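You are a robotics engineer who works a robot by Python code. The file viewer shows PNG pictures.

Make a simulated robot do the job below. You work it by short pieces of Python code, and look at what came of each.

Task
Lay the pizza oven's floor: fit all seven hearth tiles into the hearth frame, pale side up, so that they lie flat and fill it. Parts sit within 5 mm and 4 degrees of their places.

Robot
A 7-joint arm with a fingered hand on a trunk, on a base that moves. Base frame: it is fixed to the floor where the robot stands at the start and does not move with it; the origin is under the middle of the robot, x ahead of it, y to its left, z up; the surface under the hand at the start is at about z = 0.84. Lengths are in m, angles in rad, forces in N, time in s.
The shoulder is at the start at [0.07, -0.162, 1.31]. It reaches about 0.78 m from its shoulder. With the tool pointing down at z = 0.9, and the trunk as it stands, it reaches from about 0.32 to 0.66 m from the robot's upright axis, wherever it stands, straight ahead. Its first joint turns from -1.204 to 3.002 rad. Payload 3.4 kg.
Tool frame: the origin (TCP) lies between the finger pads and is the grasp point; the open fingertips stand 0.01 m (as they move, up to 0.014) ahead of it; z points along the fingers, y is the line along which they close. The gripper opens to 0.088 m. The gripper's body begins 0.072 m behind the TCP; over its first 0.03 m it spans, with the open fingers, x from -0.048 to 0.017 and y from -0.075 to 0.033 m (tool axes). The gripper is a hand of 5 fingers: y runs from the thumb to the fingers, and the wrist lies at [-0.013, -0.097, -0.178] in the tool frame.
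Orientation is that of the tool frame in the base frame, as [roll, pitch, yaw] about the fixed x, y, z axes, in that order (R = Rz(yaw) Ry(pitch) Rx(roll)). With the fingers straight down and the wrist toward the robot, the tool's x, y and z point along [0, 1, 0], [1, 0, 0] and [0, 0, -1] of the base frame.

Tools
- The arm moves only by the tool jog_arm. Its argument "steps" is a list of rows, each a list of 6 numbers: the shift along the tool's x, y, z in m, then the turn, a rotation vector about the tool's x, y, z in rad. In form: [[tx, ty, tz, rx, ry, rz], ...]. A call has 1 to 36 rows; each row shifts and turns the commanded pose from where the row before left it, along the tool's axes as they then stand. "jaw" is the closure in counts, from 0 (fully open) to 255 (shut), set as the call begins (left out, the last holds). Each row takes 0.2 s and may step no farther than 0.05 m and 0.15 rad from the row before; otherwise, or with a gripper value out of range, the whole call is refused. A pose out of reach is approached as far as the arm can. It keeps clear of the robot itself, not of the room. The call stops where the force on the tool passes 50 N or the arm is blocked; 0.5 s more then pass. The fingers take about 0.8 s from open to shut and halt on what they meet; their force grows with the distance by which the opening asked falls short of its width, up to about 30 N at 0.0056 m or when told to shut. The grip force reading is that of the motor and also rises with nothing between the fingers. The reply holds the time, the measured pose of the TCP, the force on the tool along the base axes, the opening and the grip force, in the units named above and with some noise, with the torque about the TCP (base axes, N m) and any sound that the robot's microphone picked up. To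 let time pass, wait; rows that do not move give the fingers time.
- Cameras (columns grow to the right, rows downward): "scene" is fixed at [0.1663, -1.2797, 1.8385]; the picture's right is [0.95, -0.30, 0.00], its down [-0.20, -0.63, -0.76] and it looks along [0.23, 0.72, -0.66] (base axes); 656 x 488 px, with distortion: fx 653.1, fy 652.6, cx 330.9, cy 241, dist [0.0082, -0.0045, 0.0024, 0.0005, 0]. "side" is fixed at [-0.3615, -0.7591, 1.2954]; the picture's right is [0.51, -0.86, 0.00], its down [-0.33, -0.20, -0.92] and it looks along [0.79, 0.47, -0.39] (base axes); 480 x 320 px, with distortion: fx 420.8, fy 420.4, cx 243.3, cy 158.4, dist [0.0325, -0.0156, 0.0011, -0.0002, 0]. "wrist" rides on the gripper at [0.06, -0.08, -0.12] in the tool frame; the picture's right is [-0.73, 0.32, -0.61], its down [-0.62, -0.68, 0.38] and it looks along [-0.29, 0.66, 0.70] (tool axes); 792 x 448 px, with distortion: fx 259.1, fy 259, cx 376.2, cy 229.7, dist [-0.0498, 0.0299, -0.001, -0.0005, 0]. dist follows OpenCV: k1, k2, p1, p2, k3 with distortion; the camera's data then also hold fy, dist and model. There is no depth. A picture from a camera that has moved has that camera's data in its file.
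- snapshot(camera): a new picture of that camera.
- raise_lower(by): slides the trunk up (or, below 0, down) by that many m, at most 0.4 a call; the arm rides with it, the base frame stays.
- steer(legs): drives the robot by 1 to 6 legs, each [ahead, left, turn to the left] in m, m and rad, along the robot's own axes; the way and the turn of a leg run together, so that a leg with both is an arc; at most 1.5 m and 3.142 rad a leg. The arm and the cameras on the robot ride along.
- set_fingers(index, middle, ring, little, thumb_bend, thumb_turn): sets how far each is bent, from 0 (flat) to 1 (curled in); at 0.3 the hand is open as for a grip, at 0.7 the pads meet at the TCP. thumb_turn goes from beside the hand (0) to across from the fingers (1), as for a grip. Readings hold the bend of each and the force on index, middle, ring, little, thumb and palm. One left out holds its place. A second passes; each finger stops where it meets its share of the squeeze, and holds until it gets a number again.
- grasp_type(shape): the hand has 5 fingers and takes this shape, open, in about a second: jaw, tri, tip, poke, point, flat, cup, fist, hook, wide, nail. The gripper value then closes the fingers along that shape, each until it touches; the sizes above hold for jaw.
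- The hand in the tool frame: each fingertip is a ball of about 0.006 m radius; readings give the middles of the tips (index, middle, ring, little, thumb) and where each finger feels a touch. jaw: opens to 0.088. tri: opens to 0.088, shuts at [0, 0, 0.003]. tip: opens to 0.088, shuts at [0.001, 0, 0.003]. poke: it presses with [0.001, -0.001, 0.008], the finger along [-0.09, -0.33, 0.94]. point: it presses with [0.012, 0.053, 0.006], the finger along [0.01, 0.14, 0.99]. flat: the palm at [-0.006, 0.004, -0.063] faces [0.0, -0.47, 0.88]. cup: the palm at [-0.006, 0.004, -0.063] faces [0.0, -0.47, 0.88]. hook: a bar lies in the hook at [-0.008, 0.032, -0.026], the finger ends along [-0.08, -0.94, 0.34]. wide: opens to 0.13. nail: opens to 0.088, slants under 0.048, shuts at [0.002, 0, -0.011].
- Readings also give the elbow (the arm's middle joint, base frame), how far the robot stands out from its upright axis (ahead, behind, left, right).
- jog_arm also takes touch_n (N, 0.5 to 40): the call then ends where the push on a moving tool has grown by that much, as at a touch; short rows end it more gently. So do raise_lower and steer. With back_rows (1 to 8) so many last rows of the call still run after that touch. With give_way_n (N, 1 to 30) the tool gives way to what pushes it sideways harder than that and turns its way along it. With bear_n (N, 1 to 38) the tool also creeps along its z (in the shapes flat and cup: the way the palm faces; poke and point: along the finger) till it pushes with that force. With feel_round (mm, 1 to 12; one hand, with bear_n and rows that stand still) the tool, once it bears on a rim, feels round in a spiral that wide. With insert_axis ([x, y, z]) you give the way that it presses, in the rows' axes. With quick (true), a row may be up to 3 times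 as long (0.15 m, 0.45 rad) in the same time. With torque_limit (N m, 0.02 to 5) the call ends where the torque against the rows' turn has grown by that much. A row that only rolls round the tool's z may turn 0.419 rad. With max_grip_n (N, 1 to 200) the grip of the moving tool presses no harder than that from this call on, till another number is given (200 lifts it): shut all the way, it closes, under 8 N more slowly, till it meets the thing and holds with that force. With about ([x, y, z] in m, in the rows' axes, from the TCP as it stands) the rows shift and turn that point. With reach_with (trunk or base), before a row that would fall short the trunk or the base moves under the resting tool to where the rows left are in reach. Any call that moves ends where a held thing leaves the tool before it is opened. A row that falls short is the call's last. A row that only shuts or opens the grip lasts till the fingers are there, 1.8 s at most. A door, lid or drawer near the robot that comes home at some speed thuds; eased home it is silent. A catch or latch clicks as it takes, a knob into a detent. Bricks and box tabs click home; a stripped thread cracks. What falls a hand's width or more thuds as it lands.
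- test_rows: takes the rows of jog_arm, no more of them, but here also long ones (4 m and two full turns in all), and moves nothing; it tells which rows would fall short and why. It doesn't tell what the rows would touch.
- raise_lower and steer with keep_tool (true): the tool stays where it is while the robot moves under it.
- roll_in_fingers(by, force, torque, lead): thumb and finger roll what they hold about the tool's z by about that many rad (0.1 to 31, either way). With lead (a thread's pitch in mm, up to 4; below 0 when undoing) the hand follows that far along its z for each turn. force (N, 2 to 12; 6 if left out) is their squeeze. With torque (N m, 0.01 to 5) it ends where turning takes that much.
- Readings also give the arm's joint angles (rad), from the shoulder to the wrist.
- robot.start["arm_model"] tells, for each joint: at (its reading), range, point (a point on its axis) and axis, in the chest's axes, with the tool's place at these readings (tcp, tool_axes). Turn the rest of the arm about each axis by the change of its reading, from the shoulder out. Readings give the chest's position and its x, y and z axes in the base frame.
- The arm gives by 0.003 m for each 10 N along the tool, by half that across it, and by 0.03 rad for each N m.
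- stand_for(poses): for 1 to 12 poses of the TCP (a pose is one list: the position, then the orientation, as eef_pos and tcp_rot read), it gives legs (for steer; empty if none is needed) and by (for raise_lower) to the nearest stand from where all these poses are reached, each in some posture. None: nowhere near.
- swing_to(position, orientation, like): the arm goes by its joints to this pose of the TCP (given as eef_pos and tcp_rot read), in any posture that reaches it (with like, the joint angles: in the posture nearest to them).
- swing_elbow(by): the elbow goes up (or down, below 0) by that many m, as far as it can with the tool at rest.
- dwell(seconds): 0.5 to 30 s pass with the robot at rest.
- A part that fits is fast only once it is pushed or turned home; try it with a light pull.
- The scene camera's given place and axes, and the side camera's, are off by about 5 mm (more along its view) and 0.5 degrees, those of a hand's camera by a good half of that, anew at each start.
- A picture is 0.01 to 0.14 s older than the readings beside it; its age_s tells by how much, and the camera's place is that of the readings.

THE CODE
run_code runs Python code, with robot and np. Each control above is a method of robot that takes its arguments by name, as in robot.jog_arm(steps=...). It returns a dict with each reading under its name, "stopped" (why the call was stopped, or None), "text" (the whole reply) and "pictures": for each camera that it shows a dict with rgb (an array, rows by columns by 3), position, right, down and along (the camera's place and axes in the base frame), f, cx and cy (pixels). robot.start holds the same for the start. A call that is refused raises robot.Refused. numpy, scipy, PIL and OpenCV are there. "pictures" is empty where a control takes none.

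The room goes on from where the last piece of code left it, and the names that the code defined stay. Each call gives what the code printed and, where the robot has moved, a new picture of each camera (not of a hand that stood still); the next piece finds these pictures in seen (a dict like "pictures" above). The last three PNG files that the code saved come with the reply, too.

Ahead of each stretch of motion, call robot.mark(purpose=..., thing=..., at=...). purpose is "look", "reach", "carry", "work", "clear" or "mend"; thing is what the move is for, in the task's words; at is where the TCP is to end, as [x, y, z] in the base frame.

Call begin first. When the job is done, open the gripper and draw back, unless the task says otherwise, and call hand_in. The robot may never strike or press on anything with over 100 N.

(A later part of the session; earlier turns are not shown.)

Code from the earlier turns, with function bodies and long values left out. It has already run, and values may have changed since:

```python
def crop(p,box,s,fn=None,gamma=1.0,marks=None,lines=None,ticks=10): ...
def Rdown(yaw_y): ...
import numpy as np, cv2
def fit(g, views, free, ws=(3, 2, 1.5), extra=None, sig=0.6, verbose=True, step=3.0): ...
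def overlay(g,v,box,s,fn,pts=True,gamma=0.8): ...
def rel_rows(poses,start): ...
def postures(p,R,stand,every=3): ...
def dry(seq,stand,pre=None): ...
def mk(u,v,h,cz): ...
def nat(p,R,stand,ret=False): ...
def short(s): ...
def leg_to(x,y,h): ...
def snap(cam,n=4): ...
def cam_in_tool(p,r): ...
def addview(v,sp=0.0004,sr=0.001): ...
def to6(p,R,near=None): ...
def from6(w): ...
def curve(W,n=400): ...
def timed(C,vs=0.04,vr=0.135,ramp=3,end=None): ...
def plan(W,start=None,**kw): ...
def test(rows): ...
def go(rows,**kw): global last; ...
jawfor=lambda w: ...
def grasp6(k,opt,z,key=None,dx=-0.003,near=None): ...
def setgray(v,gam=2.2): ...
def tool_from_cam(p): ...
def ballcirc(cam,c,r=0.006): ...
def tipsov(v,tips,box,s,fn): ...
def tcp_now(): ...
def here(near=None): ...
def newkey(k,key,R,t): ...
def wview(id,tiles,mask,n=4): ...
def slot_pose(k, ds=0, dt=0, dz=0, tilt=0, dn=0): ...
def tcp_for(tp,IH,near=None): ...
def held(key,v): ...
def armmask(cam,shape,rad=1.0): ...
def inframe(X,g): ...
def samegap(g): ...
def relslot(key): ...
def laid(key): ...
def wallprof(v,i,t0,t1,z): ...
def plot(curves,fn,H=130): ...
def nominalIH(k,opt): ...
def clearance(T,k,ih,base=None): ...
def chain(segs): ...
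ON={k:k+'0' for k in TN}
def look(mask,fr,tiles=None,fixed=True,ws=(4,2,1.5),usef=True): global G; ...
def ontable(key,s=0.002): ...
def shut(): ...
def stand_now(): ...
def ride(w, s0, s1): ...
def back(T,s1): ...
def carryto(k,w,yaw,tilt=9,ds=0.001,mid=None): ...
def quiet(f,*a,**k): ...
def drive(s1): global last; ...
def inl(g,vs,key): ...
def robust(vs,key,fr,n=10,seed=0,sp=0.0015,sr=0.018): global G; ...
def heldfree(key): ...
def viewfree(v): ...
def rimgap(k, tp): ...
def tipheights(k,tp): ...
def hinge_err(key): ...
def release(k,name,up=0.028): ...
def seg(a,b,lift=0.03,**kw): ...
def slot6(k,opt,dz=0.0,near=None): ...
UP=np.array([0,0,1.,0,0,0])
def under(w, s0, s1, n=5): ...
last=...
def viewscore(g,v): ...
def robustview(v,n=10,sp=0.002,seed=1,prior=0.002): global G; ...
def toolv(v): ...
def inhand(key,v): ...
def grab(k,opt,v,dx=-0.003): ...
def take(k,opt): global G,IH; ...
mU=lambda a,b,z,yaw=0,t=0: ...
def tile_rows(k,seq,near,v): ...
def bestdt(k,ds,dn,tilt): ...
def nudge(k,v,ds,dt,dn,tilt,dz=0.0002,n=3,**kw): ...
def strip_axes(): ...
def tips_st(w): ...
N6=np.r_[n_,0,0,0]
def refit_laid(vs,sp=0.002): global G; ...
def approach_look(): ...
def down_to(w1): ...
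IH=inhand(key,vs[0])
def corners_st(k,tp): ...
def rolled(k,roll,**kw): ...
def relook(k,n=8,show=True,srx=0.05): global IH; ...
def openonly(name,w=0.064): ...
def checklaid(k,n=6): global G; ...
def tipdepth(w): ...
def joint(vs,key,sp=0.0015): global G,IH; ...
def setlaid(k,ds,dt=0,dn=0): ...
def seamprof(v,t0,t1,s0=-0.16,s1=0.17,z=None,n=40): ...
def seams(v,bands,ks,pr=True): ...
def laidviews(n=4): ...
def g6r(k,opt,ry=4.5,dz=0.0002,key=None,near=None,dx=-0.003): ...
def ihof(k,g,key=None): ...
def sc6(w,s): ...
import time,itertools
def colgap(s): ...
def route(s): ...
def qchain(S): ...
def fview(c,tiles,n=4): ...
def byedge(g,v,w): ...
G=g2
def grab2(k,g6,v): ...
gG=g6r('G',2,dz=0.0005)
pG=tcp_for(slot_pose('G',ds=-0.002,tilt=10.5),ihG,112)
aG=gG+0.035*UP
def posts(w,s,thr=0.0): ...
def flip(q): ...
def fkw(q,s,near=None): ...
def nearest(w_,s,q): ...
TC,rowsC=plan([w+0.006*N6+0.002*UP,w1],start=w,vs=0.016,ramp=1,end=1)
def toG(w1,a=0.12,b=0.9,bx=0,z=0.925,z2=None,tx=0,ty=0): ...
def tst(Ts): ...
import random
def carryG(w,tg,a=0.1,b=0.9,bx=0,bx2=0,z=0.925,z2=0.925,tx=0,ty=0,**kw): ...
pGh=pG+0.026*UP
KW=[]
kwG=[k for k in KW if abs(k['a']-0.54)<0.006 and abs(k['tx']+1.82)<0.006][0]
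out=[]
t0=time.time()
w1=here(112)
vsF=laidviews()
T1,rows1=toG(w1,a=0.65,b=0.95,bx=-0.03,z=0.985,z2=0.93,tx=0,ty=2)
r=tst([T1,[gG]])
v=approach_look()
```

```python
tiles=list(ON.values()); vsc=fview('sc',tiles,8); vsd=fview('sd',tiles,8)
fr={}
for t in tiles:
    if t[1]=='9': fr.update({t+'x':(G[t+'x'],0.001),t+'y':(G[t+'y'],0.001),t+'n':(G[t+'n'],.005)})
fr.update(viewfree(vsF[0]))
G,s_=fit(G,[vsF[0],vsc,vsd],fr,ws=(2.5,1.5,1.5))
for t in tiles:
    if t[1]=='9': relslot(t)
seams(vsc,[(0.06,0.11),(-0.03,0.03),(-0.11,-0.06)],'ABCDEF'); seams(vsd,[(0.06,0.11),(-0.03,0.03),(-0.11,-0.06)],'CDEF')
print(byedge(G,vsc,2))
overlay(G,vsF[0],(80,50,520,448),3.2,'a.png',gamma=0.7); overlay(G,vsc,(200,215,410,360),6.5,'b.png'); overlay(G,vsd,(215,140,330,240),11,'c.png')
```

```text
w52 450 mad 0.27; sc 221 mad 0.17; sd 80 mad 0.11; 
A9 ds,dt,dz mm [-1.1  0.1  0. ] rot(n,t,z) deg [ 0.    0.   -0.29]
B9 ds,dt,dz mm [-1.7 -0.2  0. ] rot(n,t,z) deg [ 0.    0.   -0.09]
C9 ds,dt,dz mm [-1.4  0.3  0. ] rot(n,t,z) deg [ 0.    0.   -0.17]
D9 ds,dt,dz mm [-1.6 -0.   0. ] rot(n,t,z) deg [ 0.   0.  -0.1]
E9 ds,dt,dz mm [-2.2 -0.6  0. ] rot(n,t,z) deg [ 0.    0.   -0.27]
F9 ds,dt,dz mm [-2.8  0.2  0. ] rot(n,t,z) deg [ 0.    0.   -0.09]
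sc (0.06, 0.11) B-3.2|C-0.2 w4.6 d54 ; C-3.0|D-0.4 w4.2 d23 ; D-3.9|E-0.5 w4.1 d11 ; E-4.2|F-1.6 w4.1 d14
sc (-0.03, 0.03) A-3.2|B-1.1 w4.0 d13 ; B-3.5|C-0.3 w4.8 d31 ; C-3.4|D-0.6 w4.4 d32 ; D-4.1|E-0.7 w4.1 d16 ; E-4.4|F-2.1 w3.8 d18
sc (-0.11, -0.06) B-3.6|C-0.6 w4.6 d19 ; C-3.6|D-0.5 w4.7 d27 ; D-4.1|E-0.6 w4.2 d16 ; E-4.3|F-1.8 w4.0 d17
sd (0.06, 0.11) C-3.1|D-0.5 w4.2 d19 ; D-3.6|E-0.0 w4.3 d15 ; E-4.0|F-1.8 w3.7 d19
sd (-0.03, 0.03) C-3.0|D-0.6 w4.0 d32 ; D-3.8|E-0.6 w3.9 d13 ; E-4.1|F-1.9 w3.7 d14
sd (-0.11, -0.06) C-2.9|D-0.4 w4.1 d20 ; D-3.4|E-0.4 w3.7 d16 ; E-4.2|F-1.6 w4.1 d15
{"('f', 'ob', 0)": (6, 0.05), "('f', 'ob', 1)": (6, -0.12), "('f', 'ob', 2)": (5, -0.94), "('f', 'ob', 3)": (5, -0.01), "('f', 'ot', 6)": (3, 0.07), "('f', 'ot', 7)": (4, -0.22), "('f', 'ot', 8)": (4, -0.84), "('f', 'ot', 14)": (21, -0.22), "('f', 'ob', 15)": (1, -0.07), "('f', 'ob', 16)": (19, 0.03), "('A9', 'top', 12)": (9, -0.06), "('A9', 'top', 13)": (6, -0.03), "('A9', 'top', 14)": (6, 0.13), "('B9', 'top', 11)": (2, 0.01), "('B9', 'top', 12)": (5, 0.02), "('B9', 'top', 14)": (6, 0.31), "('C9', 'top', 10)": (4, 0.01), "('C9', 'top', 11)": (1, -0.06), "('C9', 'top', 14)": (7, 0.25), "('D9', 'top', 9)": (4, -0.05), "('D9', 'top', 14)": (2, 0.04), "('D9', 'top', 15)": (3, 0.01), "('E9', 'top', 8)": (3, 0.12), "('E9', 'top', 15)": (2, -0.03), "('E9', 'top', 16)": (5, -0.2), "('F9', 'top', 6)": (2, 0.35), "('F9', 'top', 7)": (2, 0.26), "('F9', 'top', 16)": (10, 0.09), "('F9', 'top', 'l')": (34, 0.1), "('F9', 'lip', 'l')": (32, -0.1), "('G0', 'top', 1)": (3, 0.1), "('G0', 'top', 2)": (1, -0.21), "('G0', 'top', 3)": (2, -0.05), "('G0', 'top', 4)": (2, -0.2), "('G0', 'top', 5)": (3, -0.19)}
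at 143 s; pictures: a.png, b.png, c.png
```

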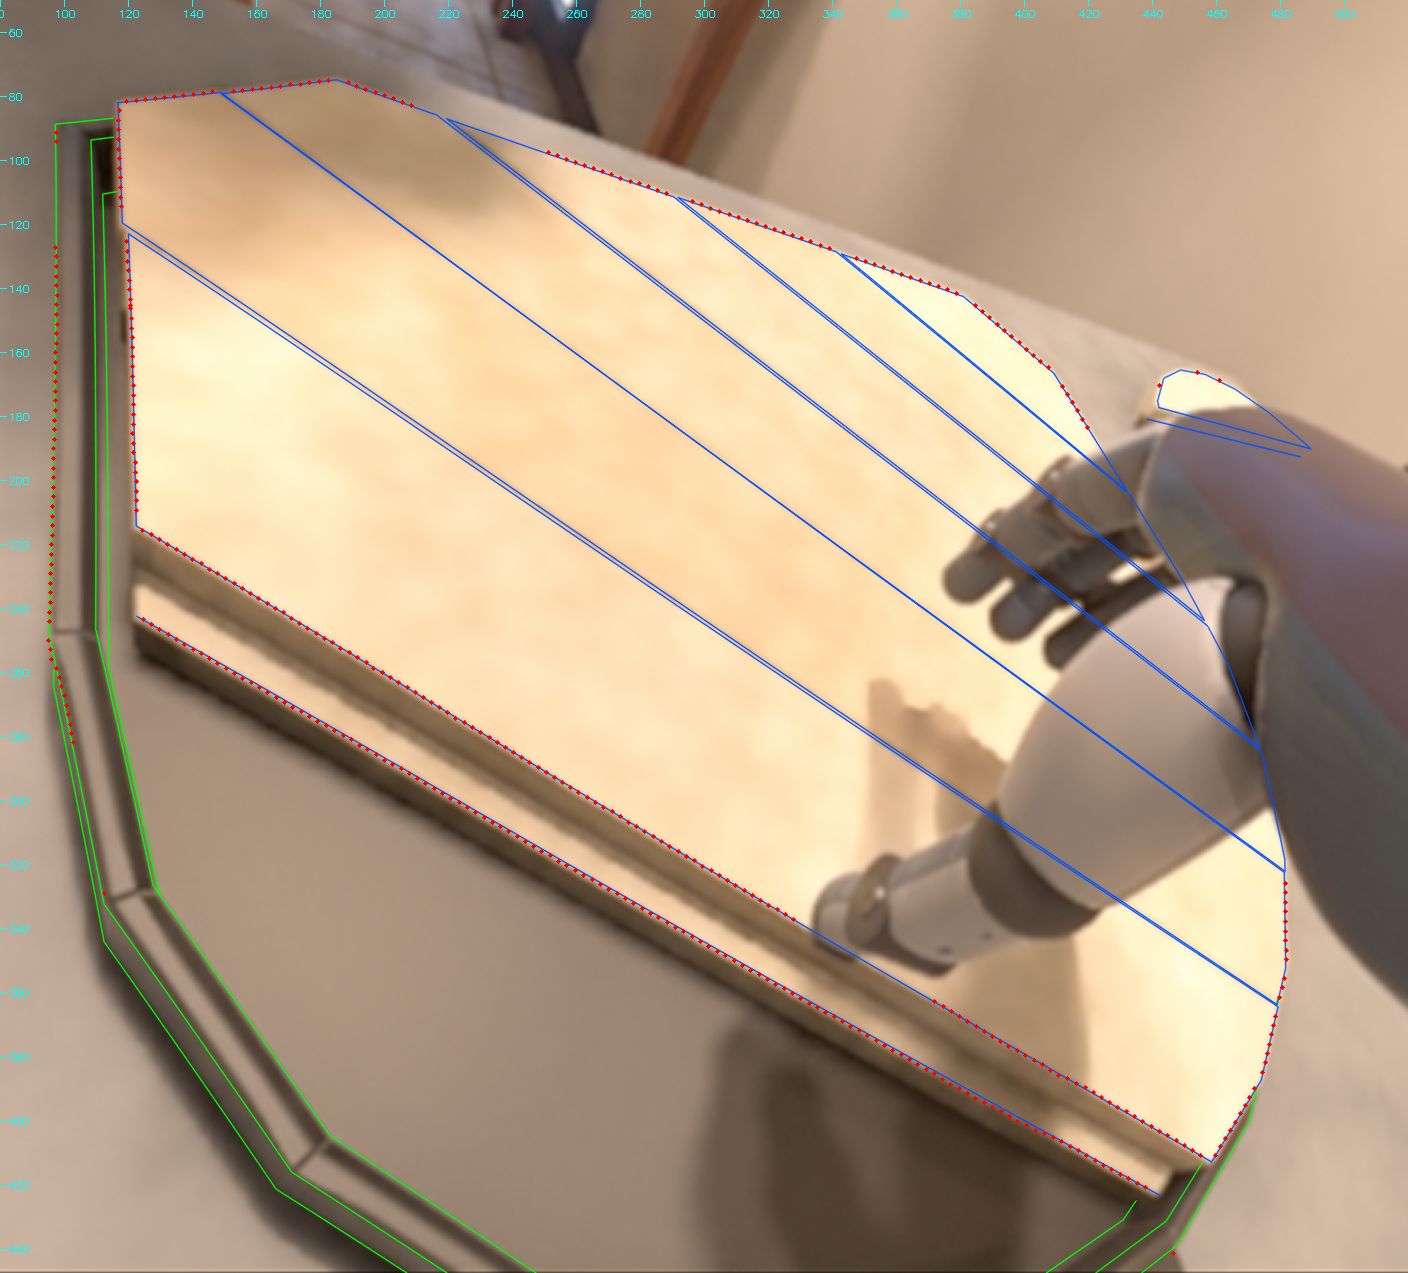

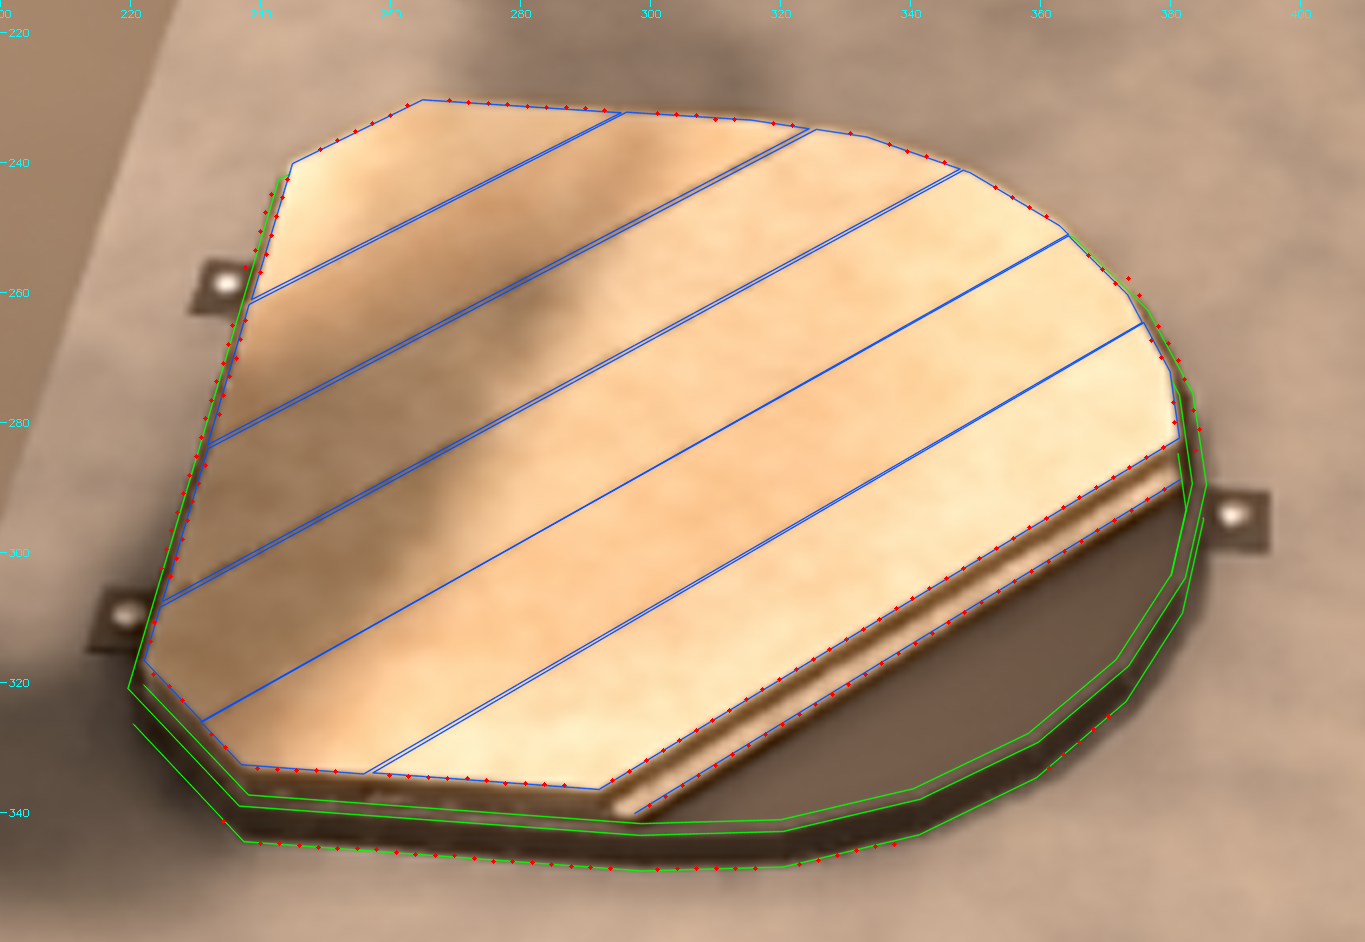

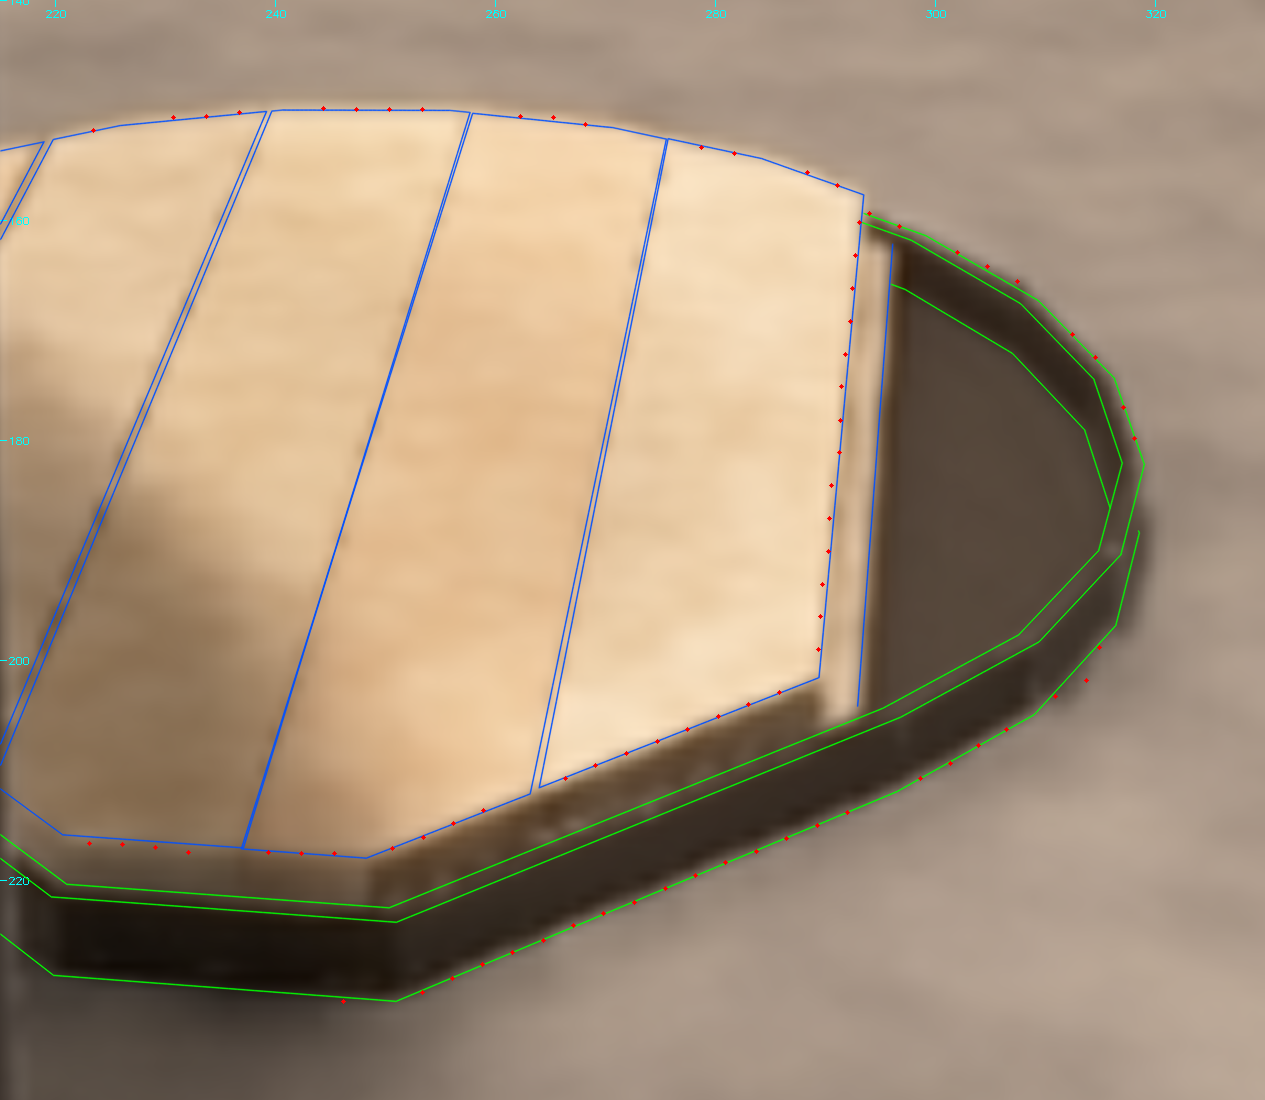

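```python
gG=g6r('G',2,dz=0.0004,dx=-0.002); gG[4]=0.6; gG[:3]+=Rdown(gG[3])[:,1]*0.0005
print(tst([[gG]]))
w2=grab2('G',gG,v)
```

```text
ok
to go [-0.0006 -0.0002 -0.0382 -0.0777 -0.2228 -0.0173]
stopped None | time_s 144.2 | eef_pos [0.4407, 0.1054, 0.861] | tcp_rot [-3.132, -0.084, 1.183] | wrist_force [0.2, -0.4, -0.9] | ft_torque [0.02, 0.02, 0.0] | grip_width 0.0696 | grip_force 0.0 | joint angles [1.248, 0.258, -2.108, 0.895, 1.114, -1.276, 2.464] | elbow [0.3505, -0.094, 1.201] | robot x, y, heading [0.0013, -0.3001, 1.085] | chest position [-0.0039, -0.3029, 1.3095]
scores [129, 129, 129, 129, 129, 129] view [-0.7, -0.5, 0.2, 0.5, 0.2, -2.6]
error mm (tool axes) [0.6 0.1 0.8] [-0.02  0.03  0.24] [0.1, 0.1, 0.0, 0.0, 0.0, 0.0] depths [ 4.3  4.4  2.6 -6.5  3. ]
at 144 s; pictures: scene, wrist, side
```

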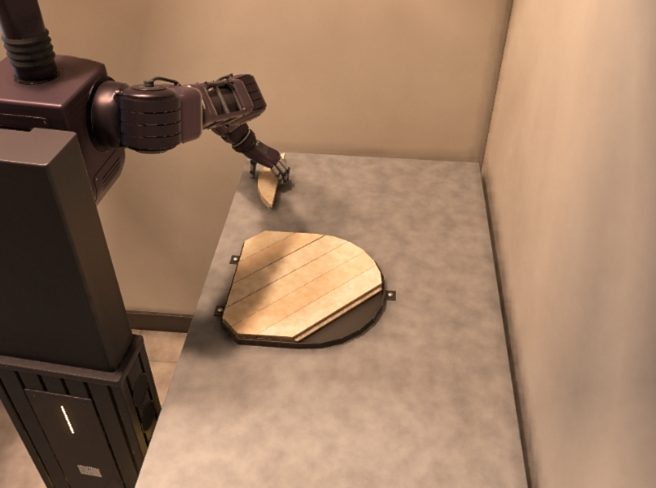

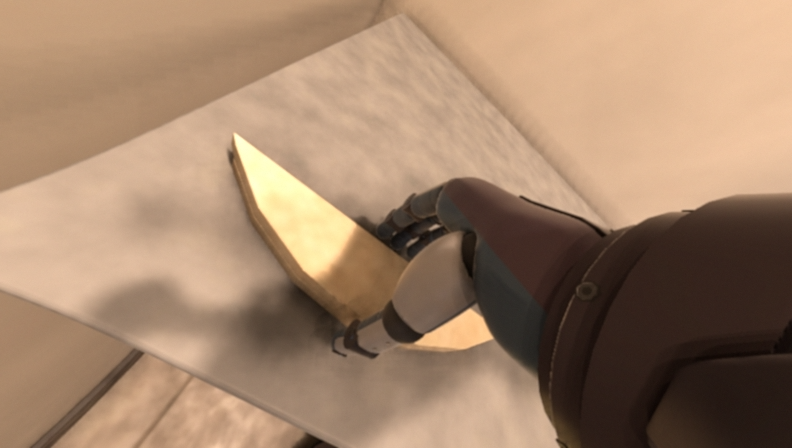

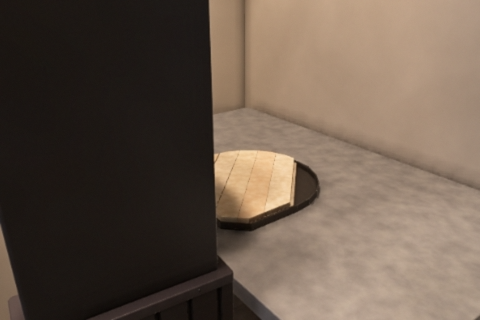

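```python
g2=w2.copy(); g2[2]+=0.0009
go(rel_rows([from6(g2)],from6(w2)))
go([[0]*6,[0]*6],jaw=255); print(last['finger forces'],last['fingertips'],last['touch'])
v=take('G',2); overlay(G,v,(100,60,560,448),3,'a.png',gamma=0.7); print(tipdepth(to6(*toolv(v))))
for tl in (9,10,11): print(tl,tipheights('G',slot_pose('G',tilt=tl)),rimgap('G',slot_pose('G',tilt=tl,ds=-0.002)))
w=here(); tg=tcp_for(slot_pose('G',ds=-0.002,dz=0.024,tilt=10),IH,112); pG=tcp_for(slot_pose('G',ds=-0.002,dz=-0.003,tilt=10),IH,112); print(tg.round(4))
for b_ in(0.85,0.95,1.0):
    for z2 in(0.93,0.95,0.97,0.99):
        row=[]
        for bx2 in(-0.03,0,0.04,0.08):
            for a_ in(0.1,0.25):
                T2,_=carryG(w,tg,a=a_,b=b_,bx=bx2*0.5,bx2=bx2,z=0.94,z2=z2,vr=0.125,ramp=4); row.append(tst([T2,[pG,pG-0.012*N6,pG+0.004*N6+0.03*UP]])[:5])
        print(b_,z2,len(T2),row)
```

```text
stopped None | time_s 144.7 | eef_pos [0.4413, 0.1057, 0.8621] | tcp_rot [-3.136, -0.083, 1.186] | wrist_force [0.0, -0.1, -0.2] | ft_torque [0.01, -0.03, 0.02] | grip_width 0.0696 | grip_force 0.1 | joint angles [1.251, 0.262, -2.11, 0.906, 1.112, -1.279, 2.47] | elbow [0.3533, -0.0908, 1.1986] | robot x, y, heading [0.0013, -0.3001, 1.085] | chest position [-0.0038, -0.303, 1.3095]
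stopped None | time_s 146.2 | eef_pos [0.4411, 0.1059, 0.8619] | tcp_rot [-3.135, -0.086, 1.186] | wrist_force [-0.6, 0.8, -0.1] | ft_torque [0.05, 0.02, 0.06] | grip_width 0.0407 | grip_force 30.2 | joint angles [1.251, 0.262, -2.11, 0.906, 1.11, -1.278, 2.47] | elbow [0.3533, -0.0908, 1.1986] | robot x, y, heading [0.0013, -0.3001, 1.087] | chest position [-0.0038, -0.3028, 1.3095]
[15.4, 9.2, 3.7, 0.0, 28.8, 0.1] [[0.0039, 0.0295, 0.0032], [-0.0098, 0.0302, 0.003], [-0.023, 0.0299, 0.0006], [-0.0362, 0.026, -0.0093], [0.0009, -0.0305, 0.0026]] [[0.0036, 0.026, 0.0032], [-0.0088, 0.0272, 0.0027], [-0.0225, 0.0262, -0.0003], None, [0.0011, -0.0259, 0.0029]]
scores [94, 94, 94, 94, 94, 52] view [-2.3, 0.6, 0.5, 0.6, -0.6, -4.7]
w55 147 mad 0.08; 
in hand [-0.0041  0.0008  0.022 ] [ 4.77  0.5  -1.23]
[ 3.   3.2  1.3 -7.8  1.9]
9 [ 0.  -0.8  0.5  8.6 -8.6] {0: np.float64(2.4), 1: np.float64(2.2), 2: np.float64(2.2), 3: np.float64(2.2), 4: np.float64(2.3), 5: np.float64(2.4), 6: np.float64(3.2), 16: np.float64(3.0)}
10 [ 0.9  0.1  1.4  9.5 -8.7] {0: np.float64(2.3), 1: np.float64(2.2), 2: np.float64(2.0), 3: np.float64(2.0), 4: np.float64(2.2), 5: np.float64(2.3), 6: np.float64(3.1), 16: np.float64(2.9)}
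11 [ 1.8  1.1  2.3 10.3 -8.8] {0: np.float64(2.2), 1: np.float64(2.0), 2: np.float64(1.8), 3: np.float64(1.8), 4: np.float64(2.0), 5: np.float64(2.2), 6: np.float64(3.0), 16: np.float64(2.7)}
[  0.4787  -0.4335   0.895  113.9295  -9.5596   4.5073]
0.85 0.93 23 ['ok', 'ok', 'ok', 'ok', 'ok', 'ok', 'ok', 'ok']
0.85 0.95 23 ['ok', 'ok', 'ok', 'ok', 'ok', 'ok', 'ok', 'ok']
0.85 0.97 23 ['ok', 'ok', 'ok', 'ok', 'ok', 'ok', 'ok', 'ok']
0.85 0.99 23 ['ok', 'ok', 'ok', 'ok', 'ok', 'ok', 'ok', 'ok']
0.95 0.93 24 ['ok', 'ok', 'ok', 'ok', 'ok', 'ok', 'ok', 'ok']
0.95 0.95 24 ['ok', 'ok', 'ok', 'ok', 'ok', 'ok', 'ok', 'ok']
0.95 0.97 24 ['ok', 'ok', 'ok', 'ok', 'ok', 'ok', 'ok', 'ok']
0.95 0.99 24 ['ok', 'ok', 'ok', 'ok', 'ok', 'ok', 'ok', 'ok']
1.0 0.93 24 ['ok', 'ok', 'ok', 'ok', 'ok', 'ok', 'ok', 'ok']
1.0 0.95 24 ['ok', 'ok', 'ok', 'ok', 'ok', 'ok', 'ok', 'ok']
1.0 0.97 24 ['ok', 'ok', 'ok', 'ok', 'ok', 'ok', 'ok', 'ok']
1.0 0.99 25 ['ok', 'ok', 'ok', 'ok', 'ok', 'ok', 'ok', 'ok']
at 146 s; pictures: scene, wrist, side, a.png
```

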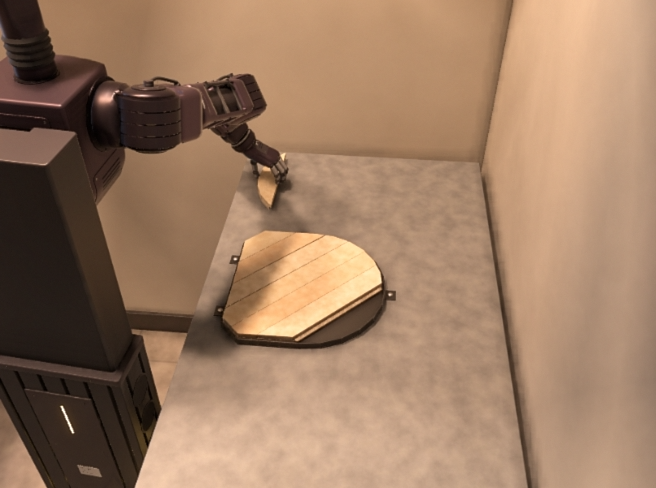

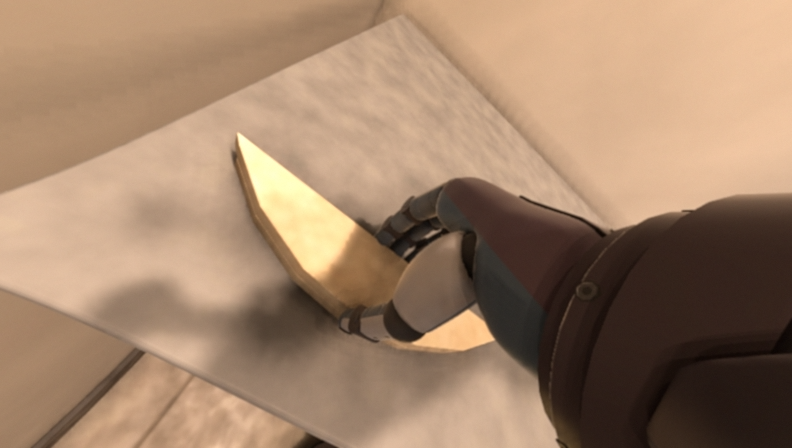

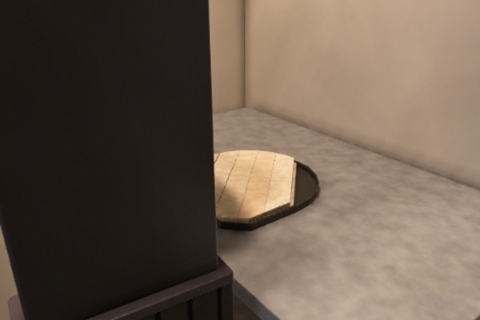

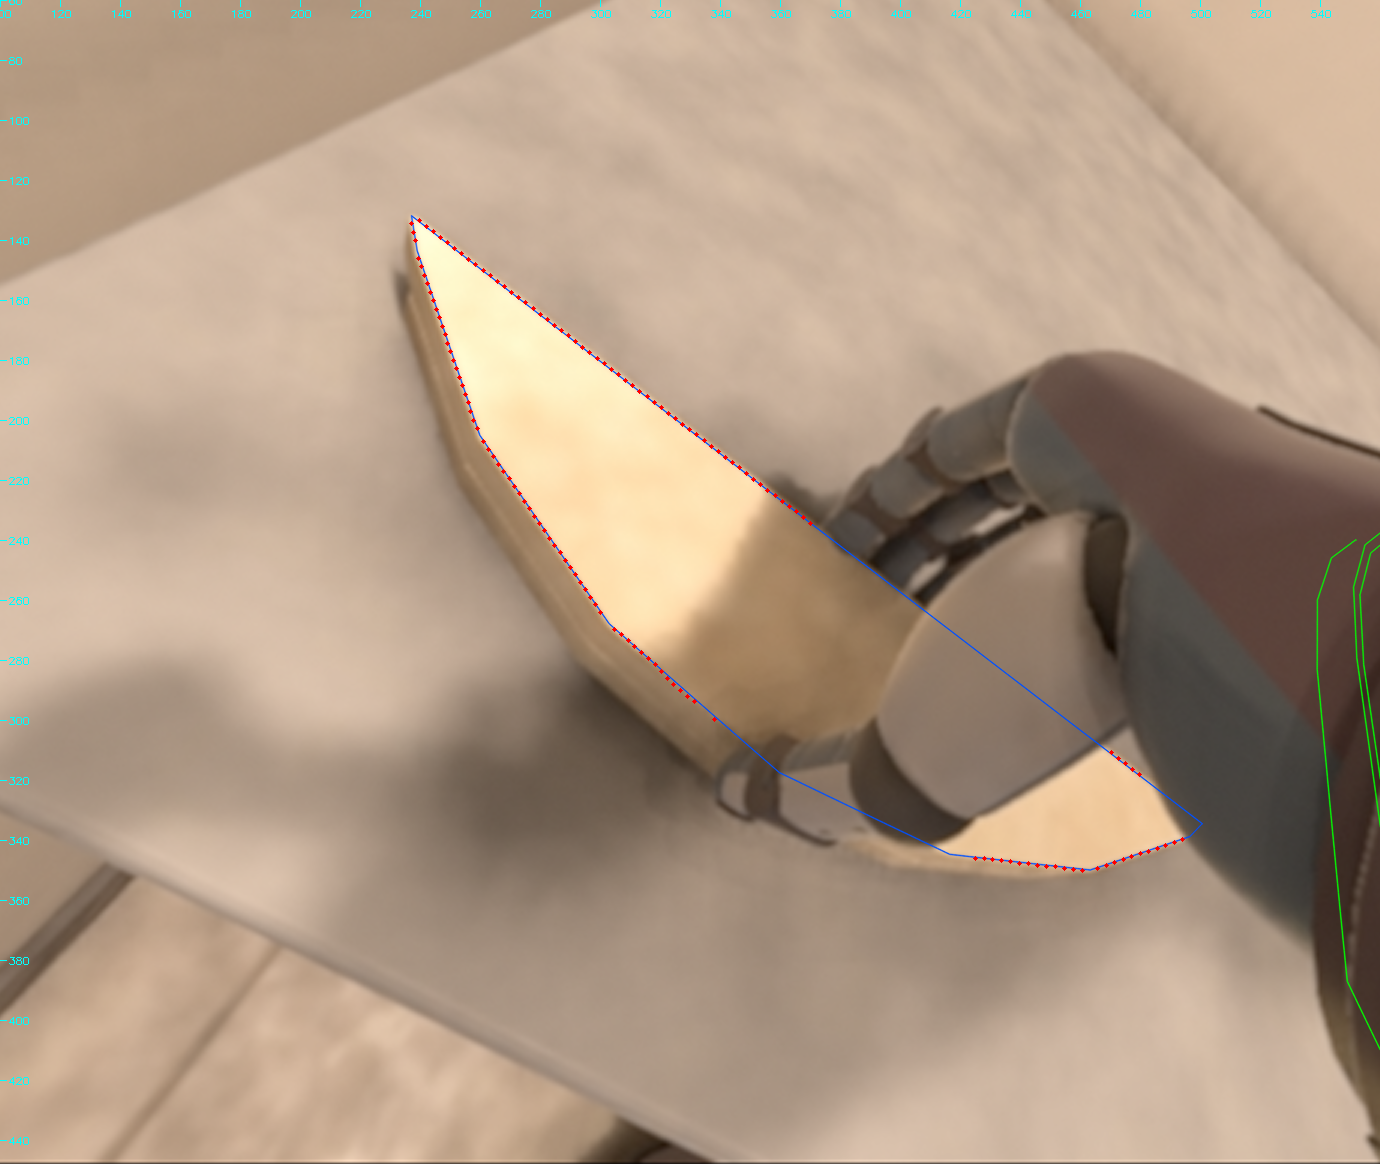

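```python
T2,rows=carryG(w,tg,a=0.15,b=0.93,bx=0.015,bx2=0.03,z=0.94,z2=0.945,vr=0.125,ramp=4)
r=tst([T2,[pG,pG-0.012*N6,pG+0.004*N6+0.03*UP]]); print(r); assert r=='ok'
print(np.c_[T2,clearance(T2,'G',IH)].round(3))
robot.mark(purpose='carry',thing='seventh hearth tile',at=[float(x) for x in tcp_for(slot_pose('G',ds=-0.002,tilt=10),IH,112)[:3]])
go(rows); print(last['finger forces'],last['fingertips'],last['touch'])
vs=relook('G',n=14)
```

```text
ok
[[  0.442   0.104   0.872 -21.904   0.434   4.782   0.539   0.072   0.849   0.512]
 [  0.443   0.097   0.887 -20.063   0.299   4.778   0.533   0.077   0.864   0.51 ]
 [  0.447   0.08    0.901 -15.564  -0.032   4.769   0.514   0.09    0.878   0.506]
 [  0.451   0.057   0.911  -9.502  -0.478   4.757   0.489   0.109   0.888   0.502]
 [  0.455   0.031   0.918  -2.683  -0.98    4.743   0.462   0.132   0.895   0.5  ]
 [  0.459   0.005   0.923   4.136  -1.482   4.729   0.437   0.157   0.9     0.498]
 [  0.463  -0.021   0.927  10.955  -1.983   4.715   0.413   0.183   0.904   0.493]
 [  0.466  -0.046   0.93   17.774  -2.485   4.701   0.39    0.211   0.906   0.488]
 [  0.47   -0.072   0.932  24.594  -2.987   4.688   0.368   0.24    0.909   0.479]
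 [  0.473  -0.098   0.934  31.413  -3.489   4.674   0.349   0.271   0.91    0.47 ]
 [  0.476  -0.123   0.936  38.232  -3.99    4.66    0.331   0.303   0.912   0.458]
 [  0.479  -0.149   0.937  45.051  -4.492   4.646   0.315   0.337   0.913   0.446]
 [  0.481  -0.175   0.938  51.87   -4.994   4.633   0.3     0.371   0.913   0.429]
 [  0.484  -0.2     0.938  58.69   -5.495   4.619   0.288   0.407   0.913   0.413]
 [  0.486  -0.227   0.938  65.509  -5.997   4.605   0.277   0.444   0.912   0.393]
 [  0.488  -0.253   0.937  72.328  -6.499   4.591   0.269   0.467   0.911   0.372]
 [  0.489  -0.28    0.935  79.147  -7.001   4.578   0.262   0.477   0.909   0.348]
 [  0.49   -0.307   0.932  85.966  -7.502   4.564   0.257   0.489   0.907   0.327]
 [  0.491  -0.335   0.929  92.786  -8.004   4.55    0.254   0.502   0.903   0.31 ]
 [  0.49   -0.363   0.923  99.605  -8.506   4.536   0.252   0.518   0.897   0.298]
 [  0.488  -0.39    0.916 105.666  -8.952   4.524   0.253   0.534   0.89    0.293]
 [  0.485  -0.412   0.908 110.206  -9.286   4.515   0.255   0.55    0.881   0.292]
 [  0.481  -0.427   0.9   112.871  -9.482   4.509   0.257   0.561   0.873   0.292]
 [  0.479  -0.434   0.895 113.929  -9.56    4.507   0.258   0.567   0.868   0.291]]
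stopped None | time_s 152.1 | eef_pos [0.4781, -0.4358, 0.8948] | tcp_rot [2.979, -0.077, -2.718] | wrist_force [0.4, 0.4, -3.7] | ft_torque [-0.02, -0.01, 0.0] | grip_width 0.0377 | grip_force 30.5 | joint angles [0.937, 1.569, -2.571, 1.164, 0.501, 1.187, 0.29] | elbow [0.4418, -0.4635, 1.2837] | robot x, y, heading [0.0013, -0.3001, 1.087] | chest position [-0.0029, -0.3047, 1.3118]
[15.0, 9.4, 3.9, 0.0, 28.7, 0.0] [[0.0049, 0.0288, 0.0025], [-0.0089, 0.0291, 0.0033], [-0.023, 0.0299, 0.0006], [-0.0358, 0.0243, -0.01], [-0.0001, -0.0305, 0.0029]] [[0.005, 0.0255, 0.0033], [-0.0093, 0.0255, 0.0031], [-0.0231, 0.0256, 0.0], None, [0.0004, -0.0268, 0.0027]]
scores [110, 110, 110, 110, 110, 109, 109, 109, 108, 100, 74, 71, 48, 41]
w56 259 mad 0.19; sc 148 mad 0.16; sd 76 mad 0.14; 
in hand [-0.0048  0.001   0.0226] change mm [-0.7  0.2  0.6] [1.08 0.29 1.34] view [-0.9, -0.3, -0.7, 0.0, 0.2, 1.1]
G2 hinge ds,dt,dz mm [-0.1  0.5 24. ] yaw 1.07 roll 1.39 tilt 9.94 rim None tips [26.  24.2 25.9 34.4 15.7]
at 152 s; pictures: scene, wrist, side, a.png
```

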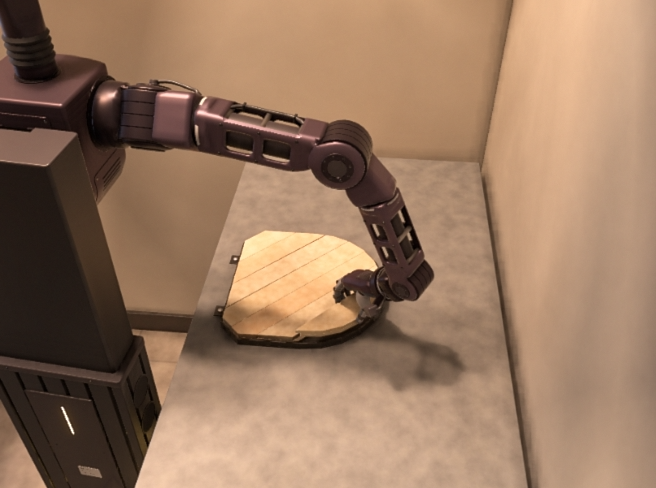

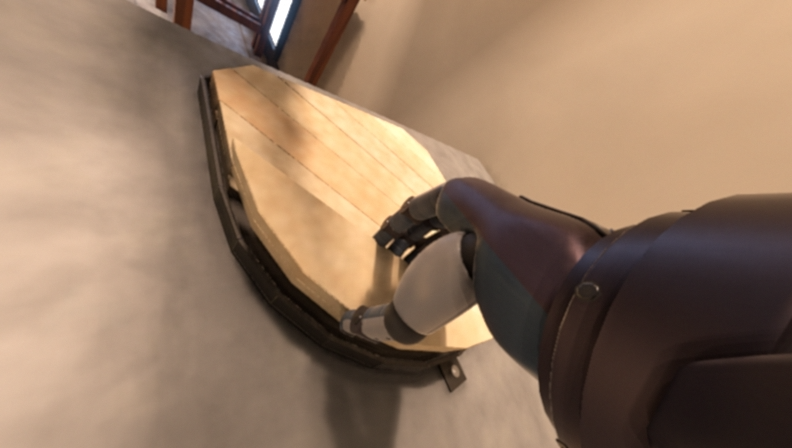

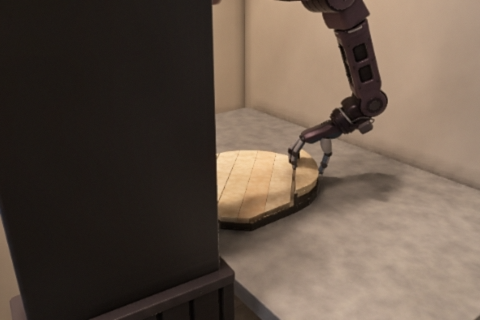

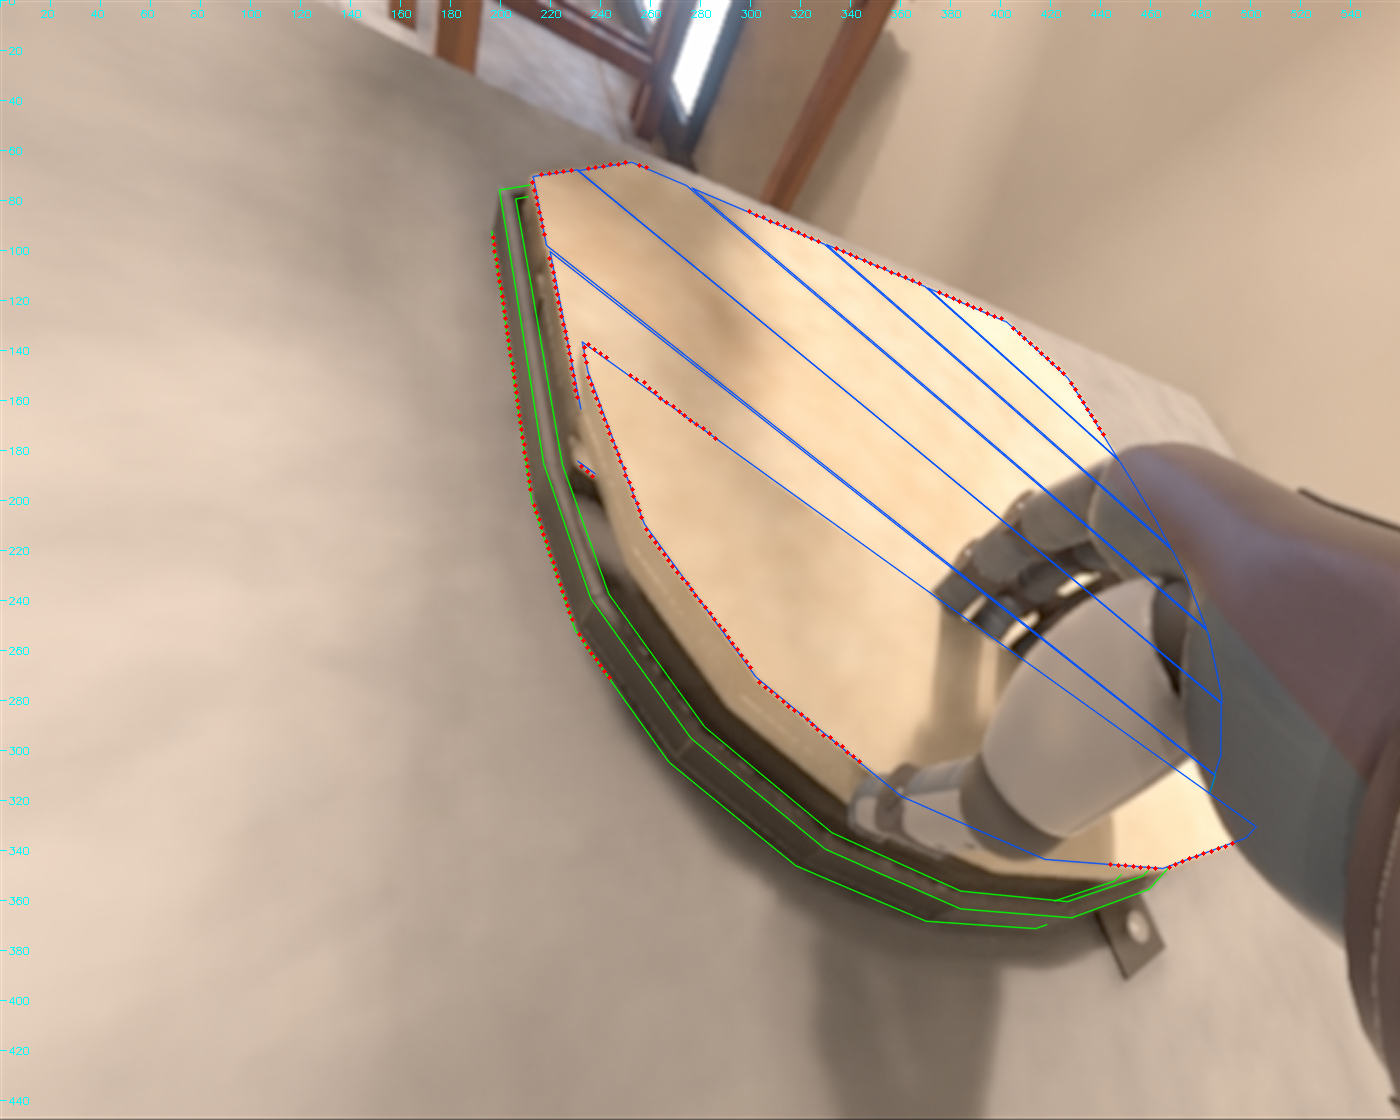

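```python
print({k:x for k,x in byedge(G,vs[1],2).items() if 'G2' in k}); print({k:x for k,x in byedge(G,vs[2],2).items() if 'G2' in k}); print({k:x for k,x in byedge(G,vs[0],2).items() if 'G2' in k})
overlay(G,vs[1],(280,260,400,355),11,'b.png',gamma=0.8); overlay(G,vs[2],(265,135,345,225),12,'c.png',gamma=0.8); crop(vs[2]['pic'],(265,135,345,225),12,'a.png',gamma=0.8);
```

```text
{"('G2', 'top', 0)": (6, -0.27), "('G2', 'top', 1)": (6, -0.1), "('G2', 'top', 2)": (4, -0.05), "('G2', 'top', 'o')": (7, -0.01)}
{"('G2', 'top', 0)": (3, -0.18), "('G2', 'top', 1)": (2, -0.14), "('G2', 'top', 5)": (2, 0.2), "('G2', 'top', 'o')": (4, -0.68)}
{"('G2', 'top', 0)": (21, -0.15), "('G2', 'top', 1)": (24, 0.14), "('G2', 'top', 2)": (18, -0.26), "('G2', 'top', 4)": (7, -0.02), "('G2', 'top', 5)": (10, -0.01), "('G2', 'top', 'o')": (19, -0.16), "('G2', 'top', 16)": (3, 0.22)}
at 152 s; pictures: b.png, c.png, a.png
```

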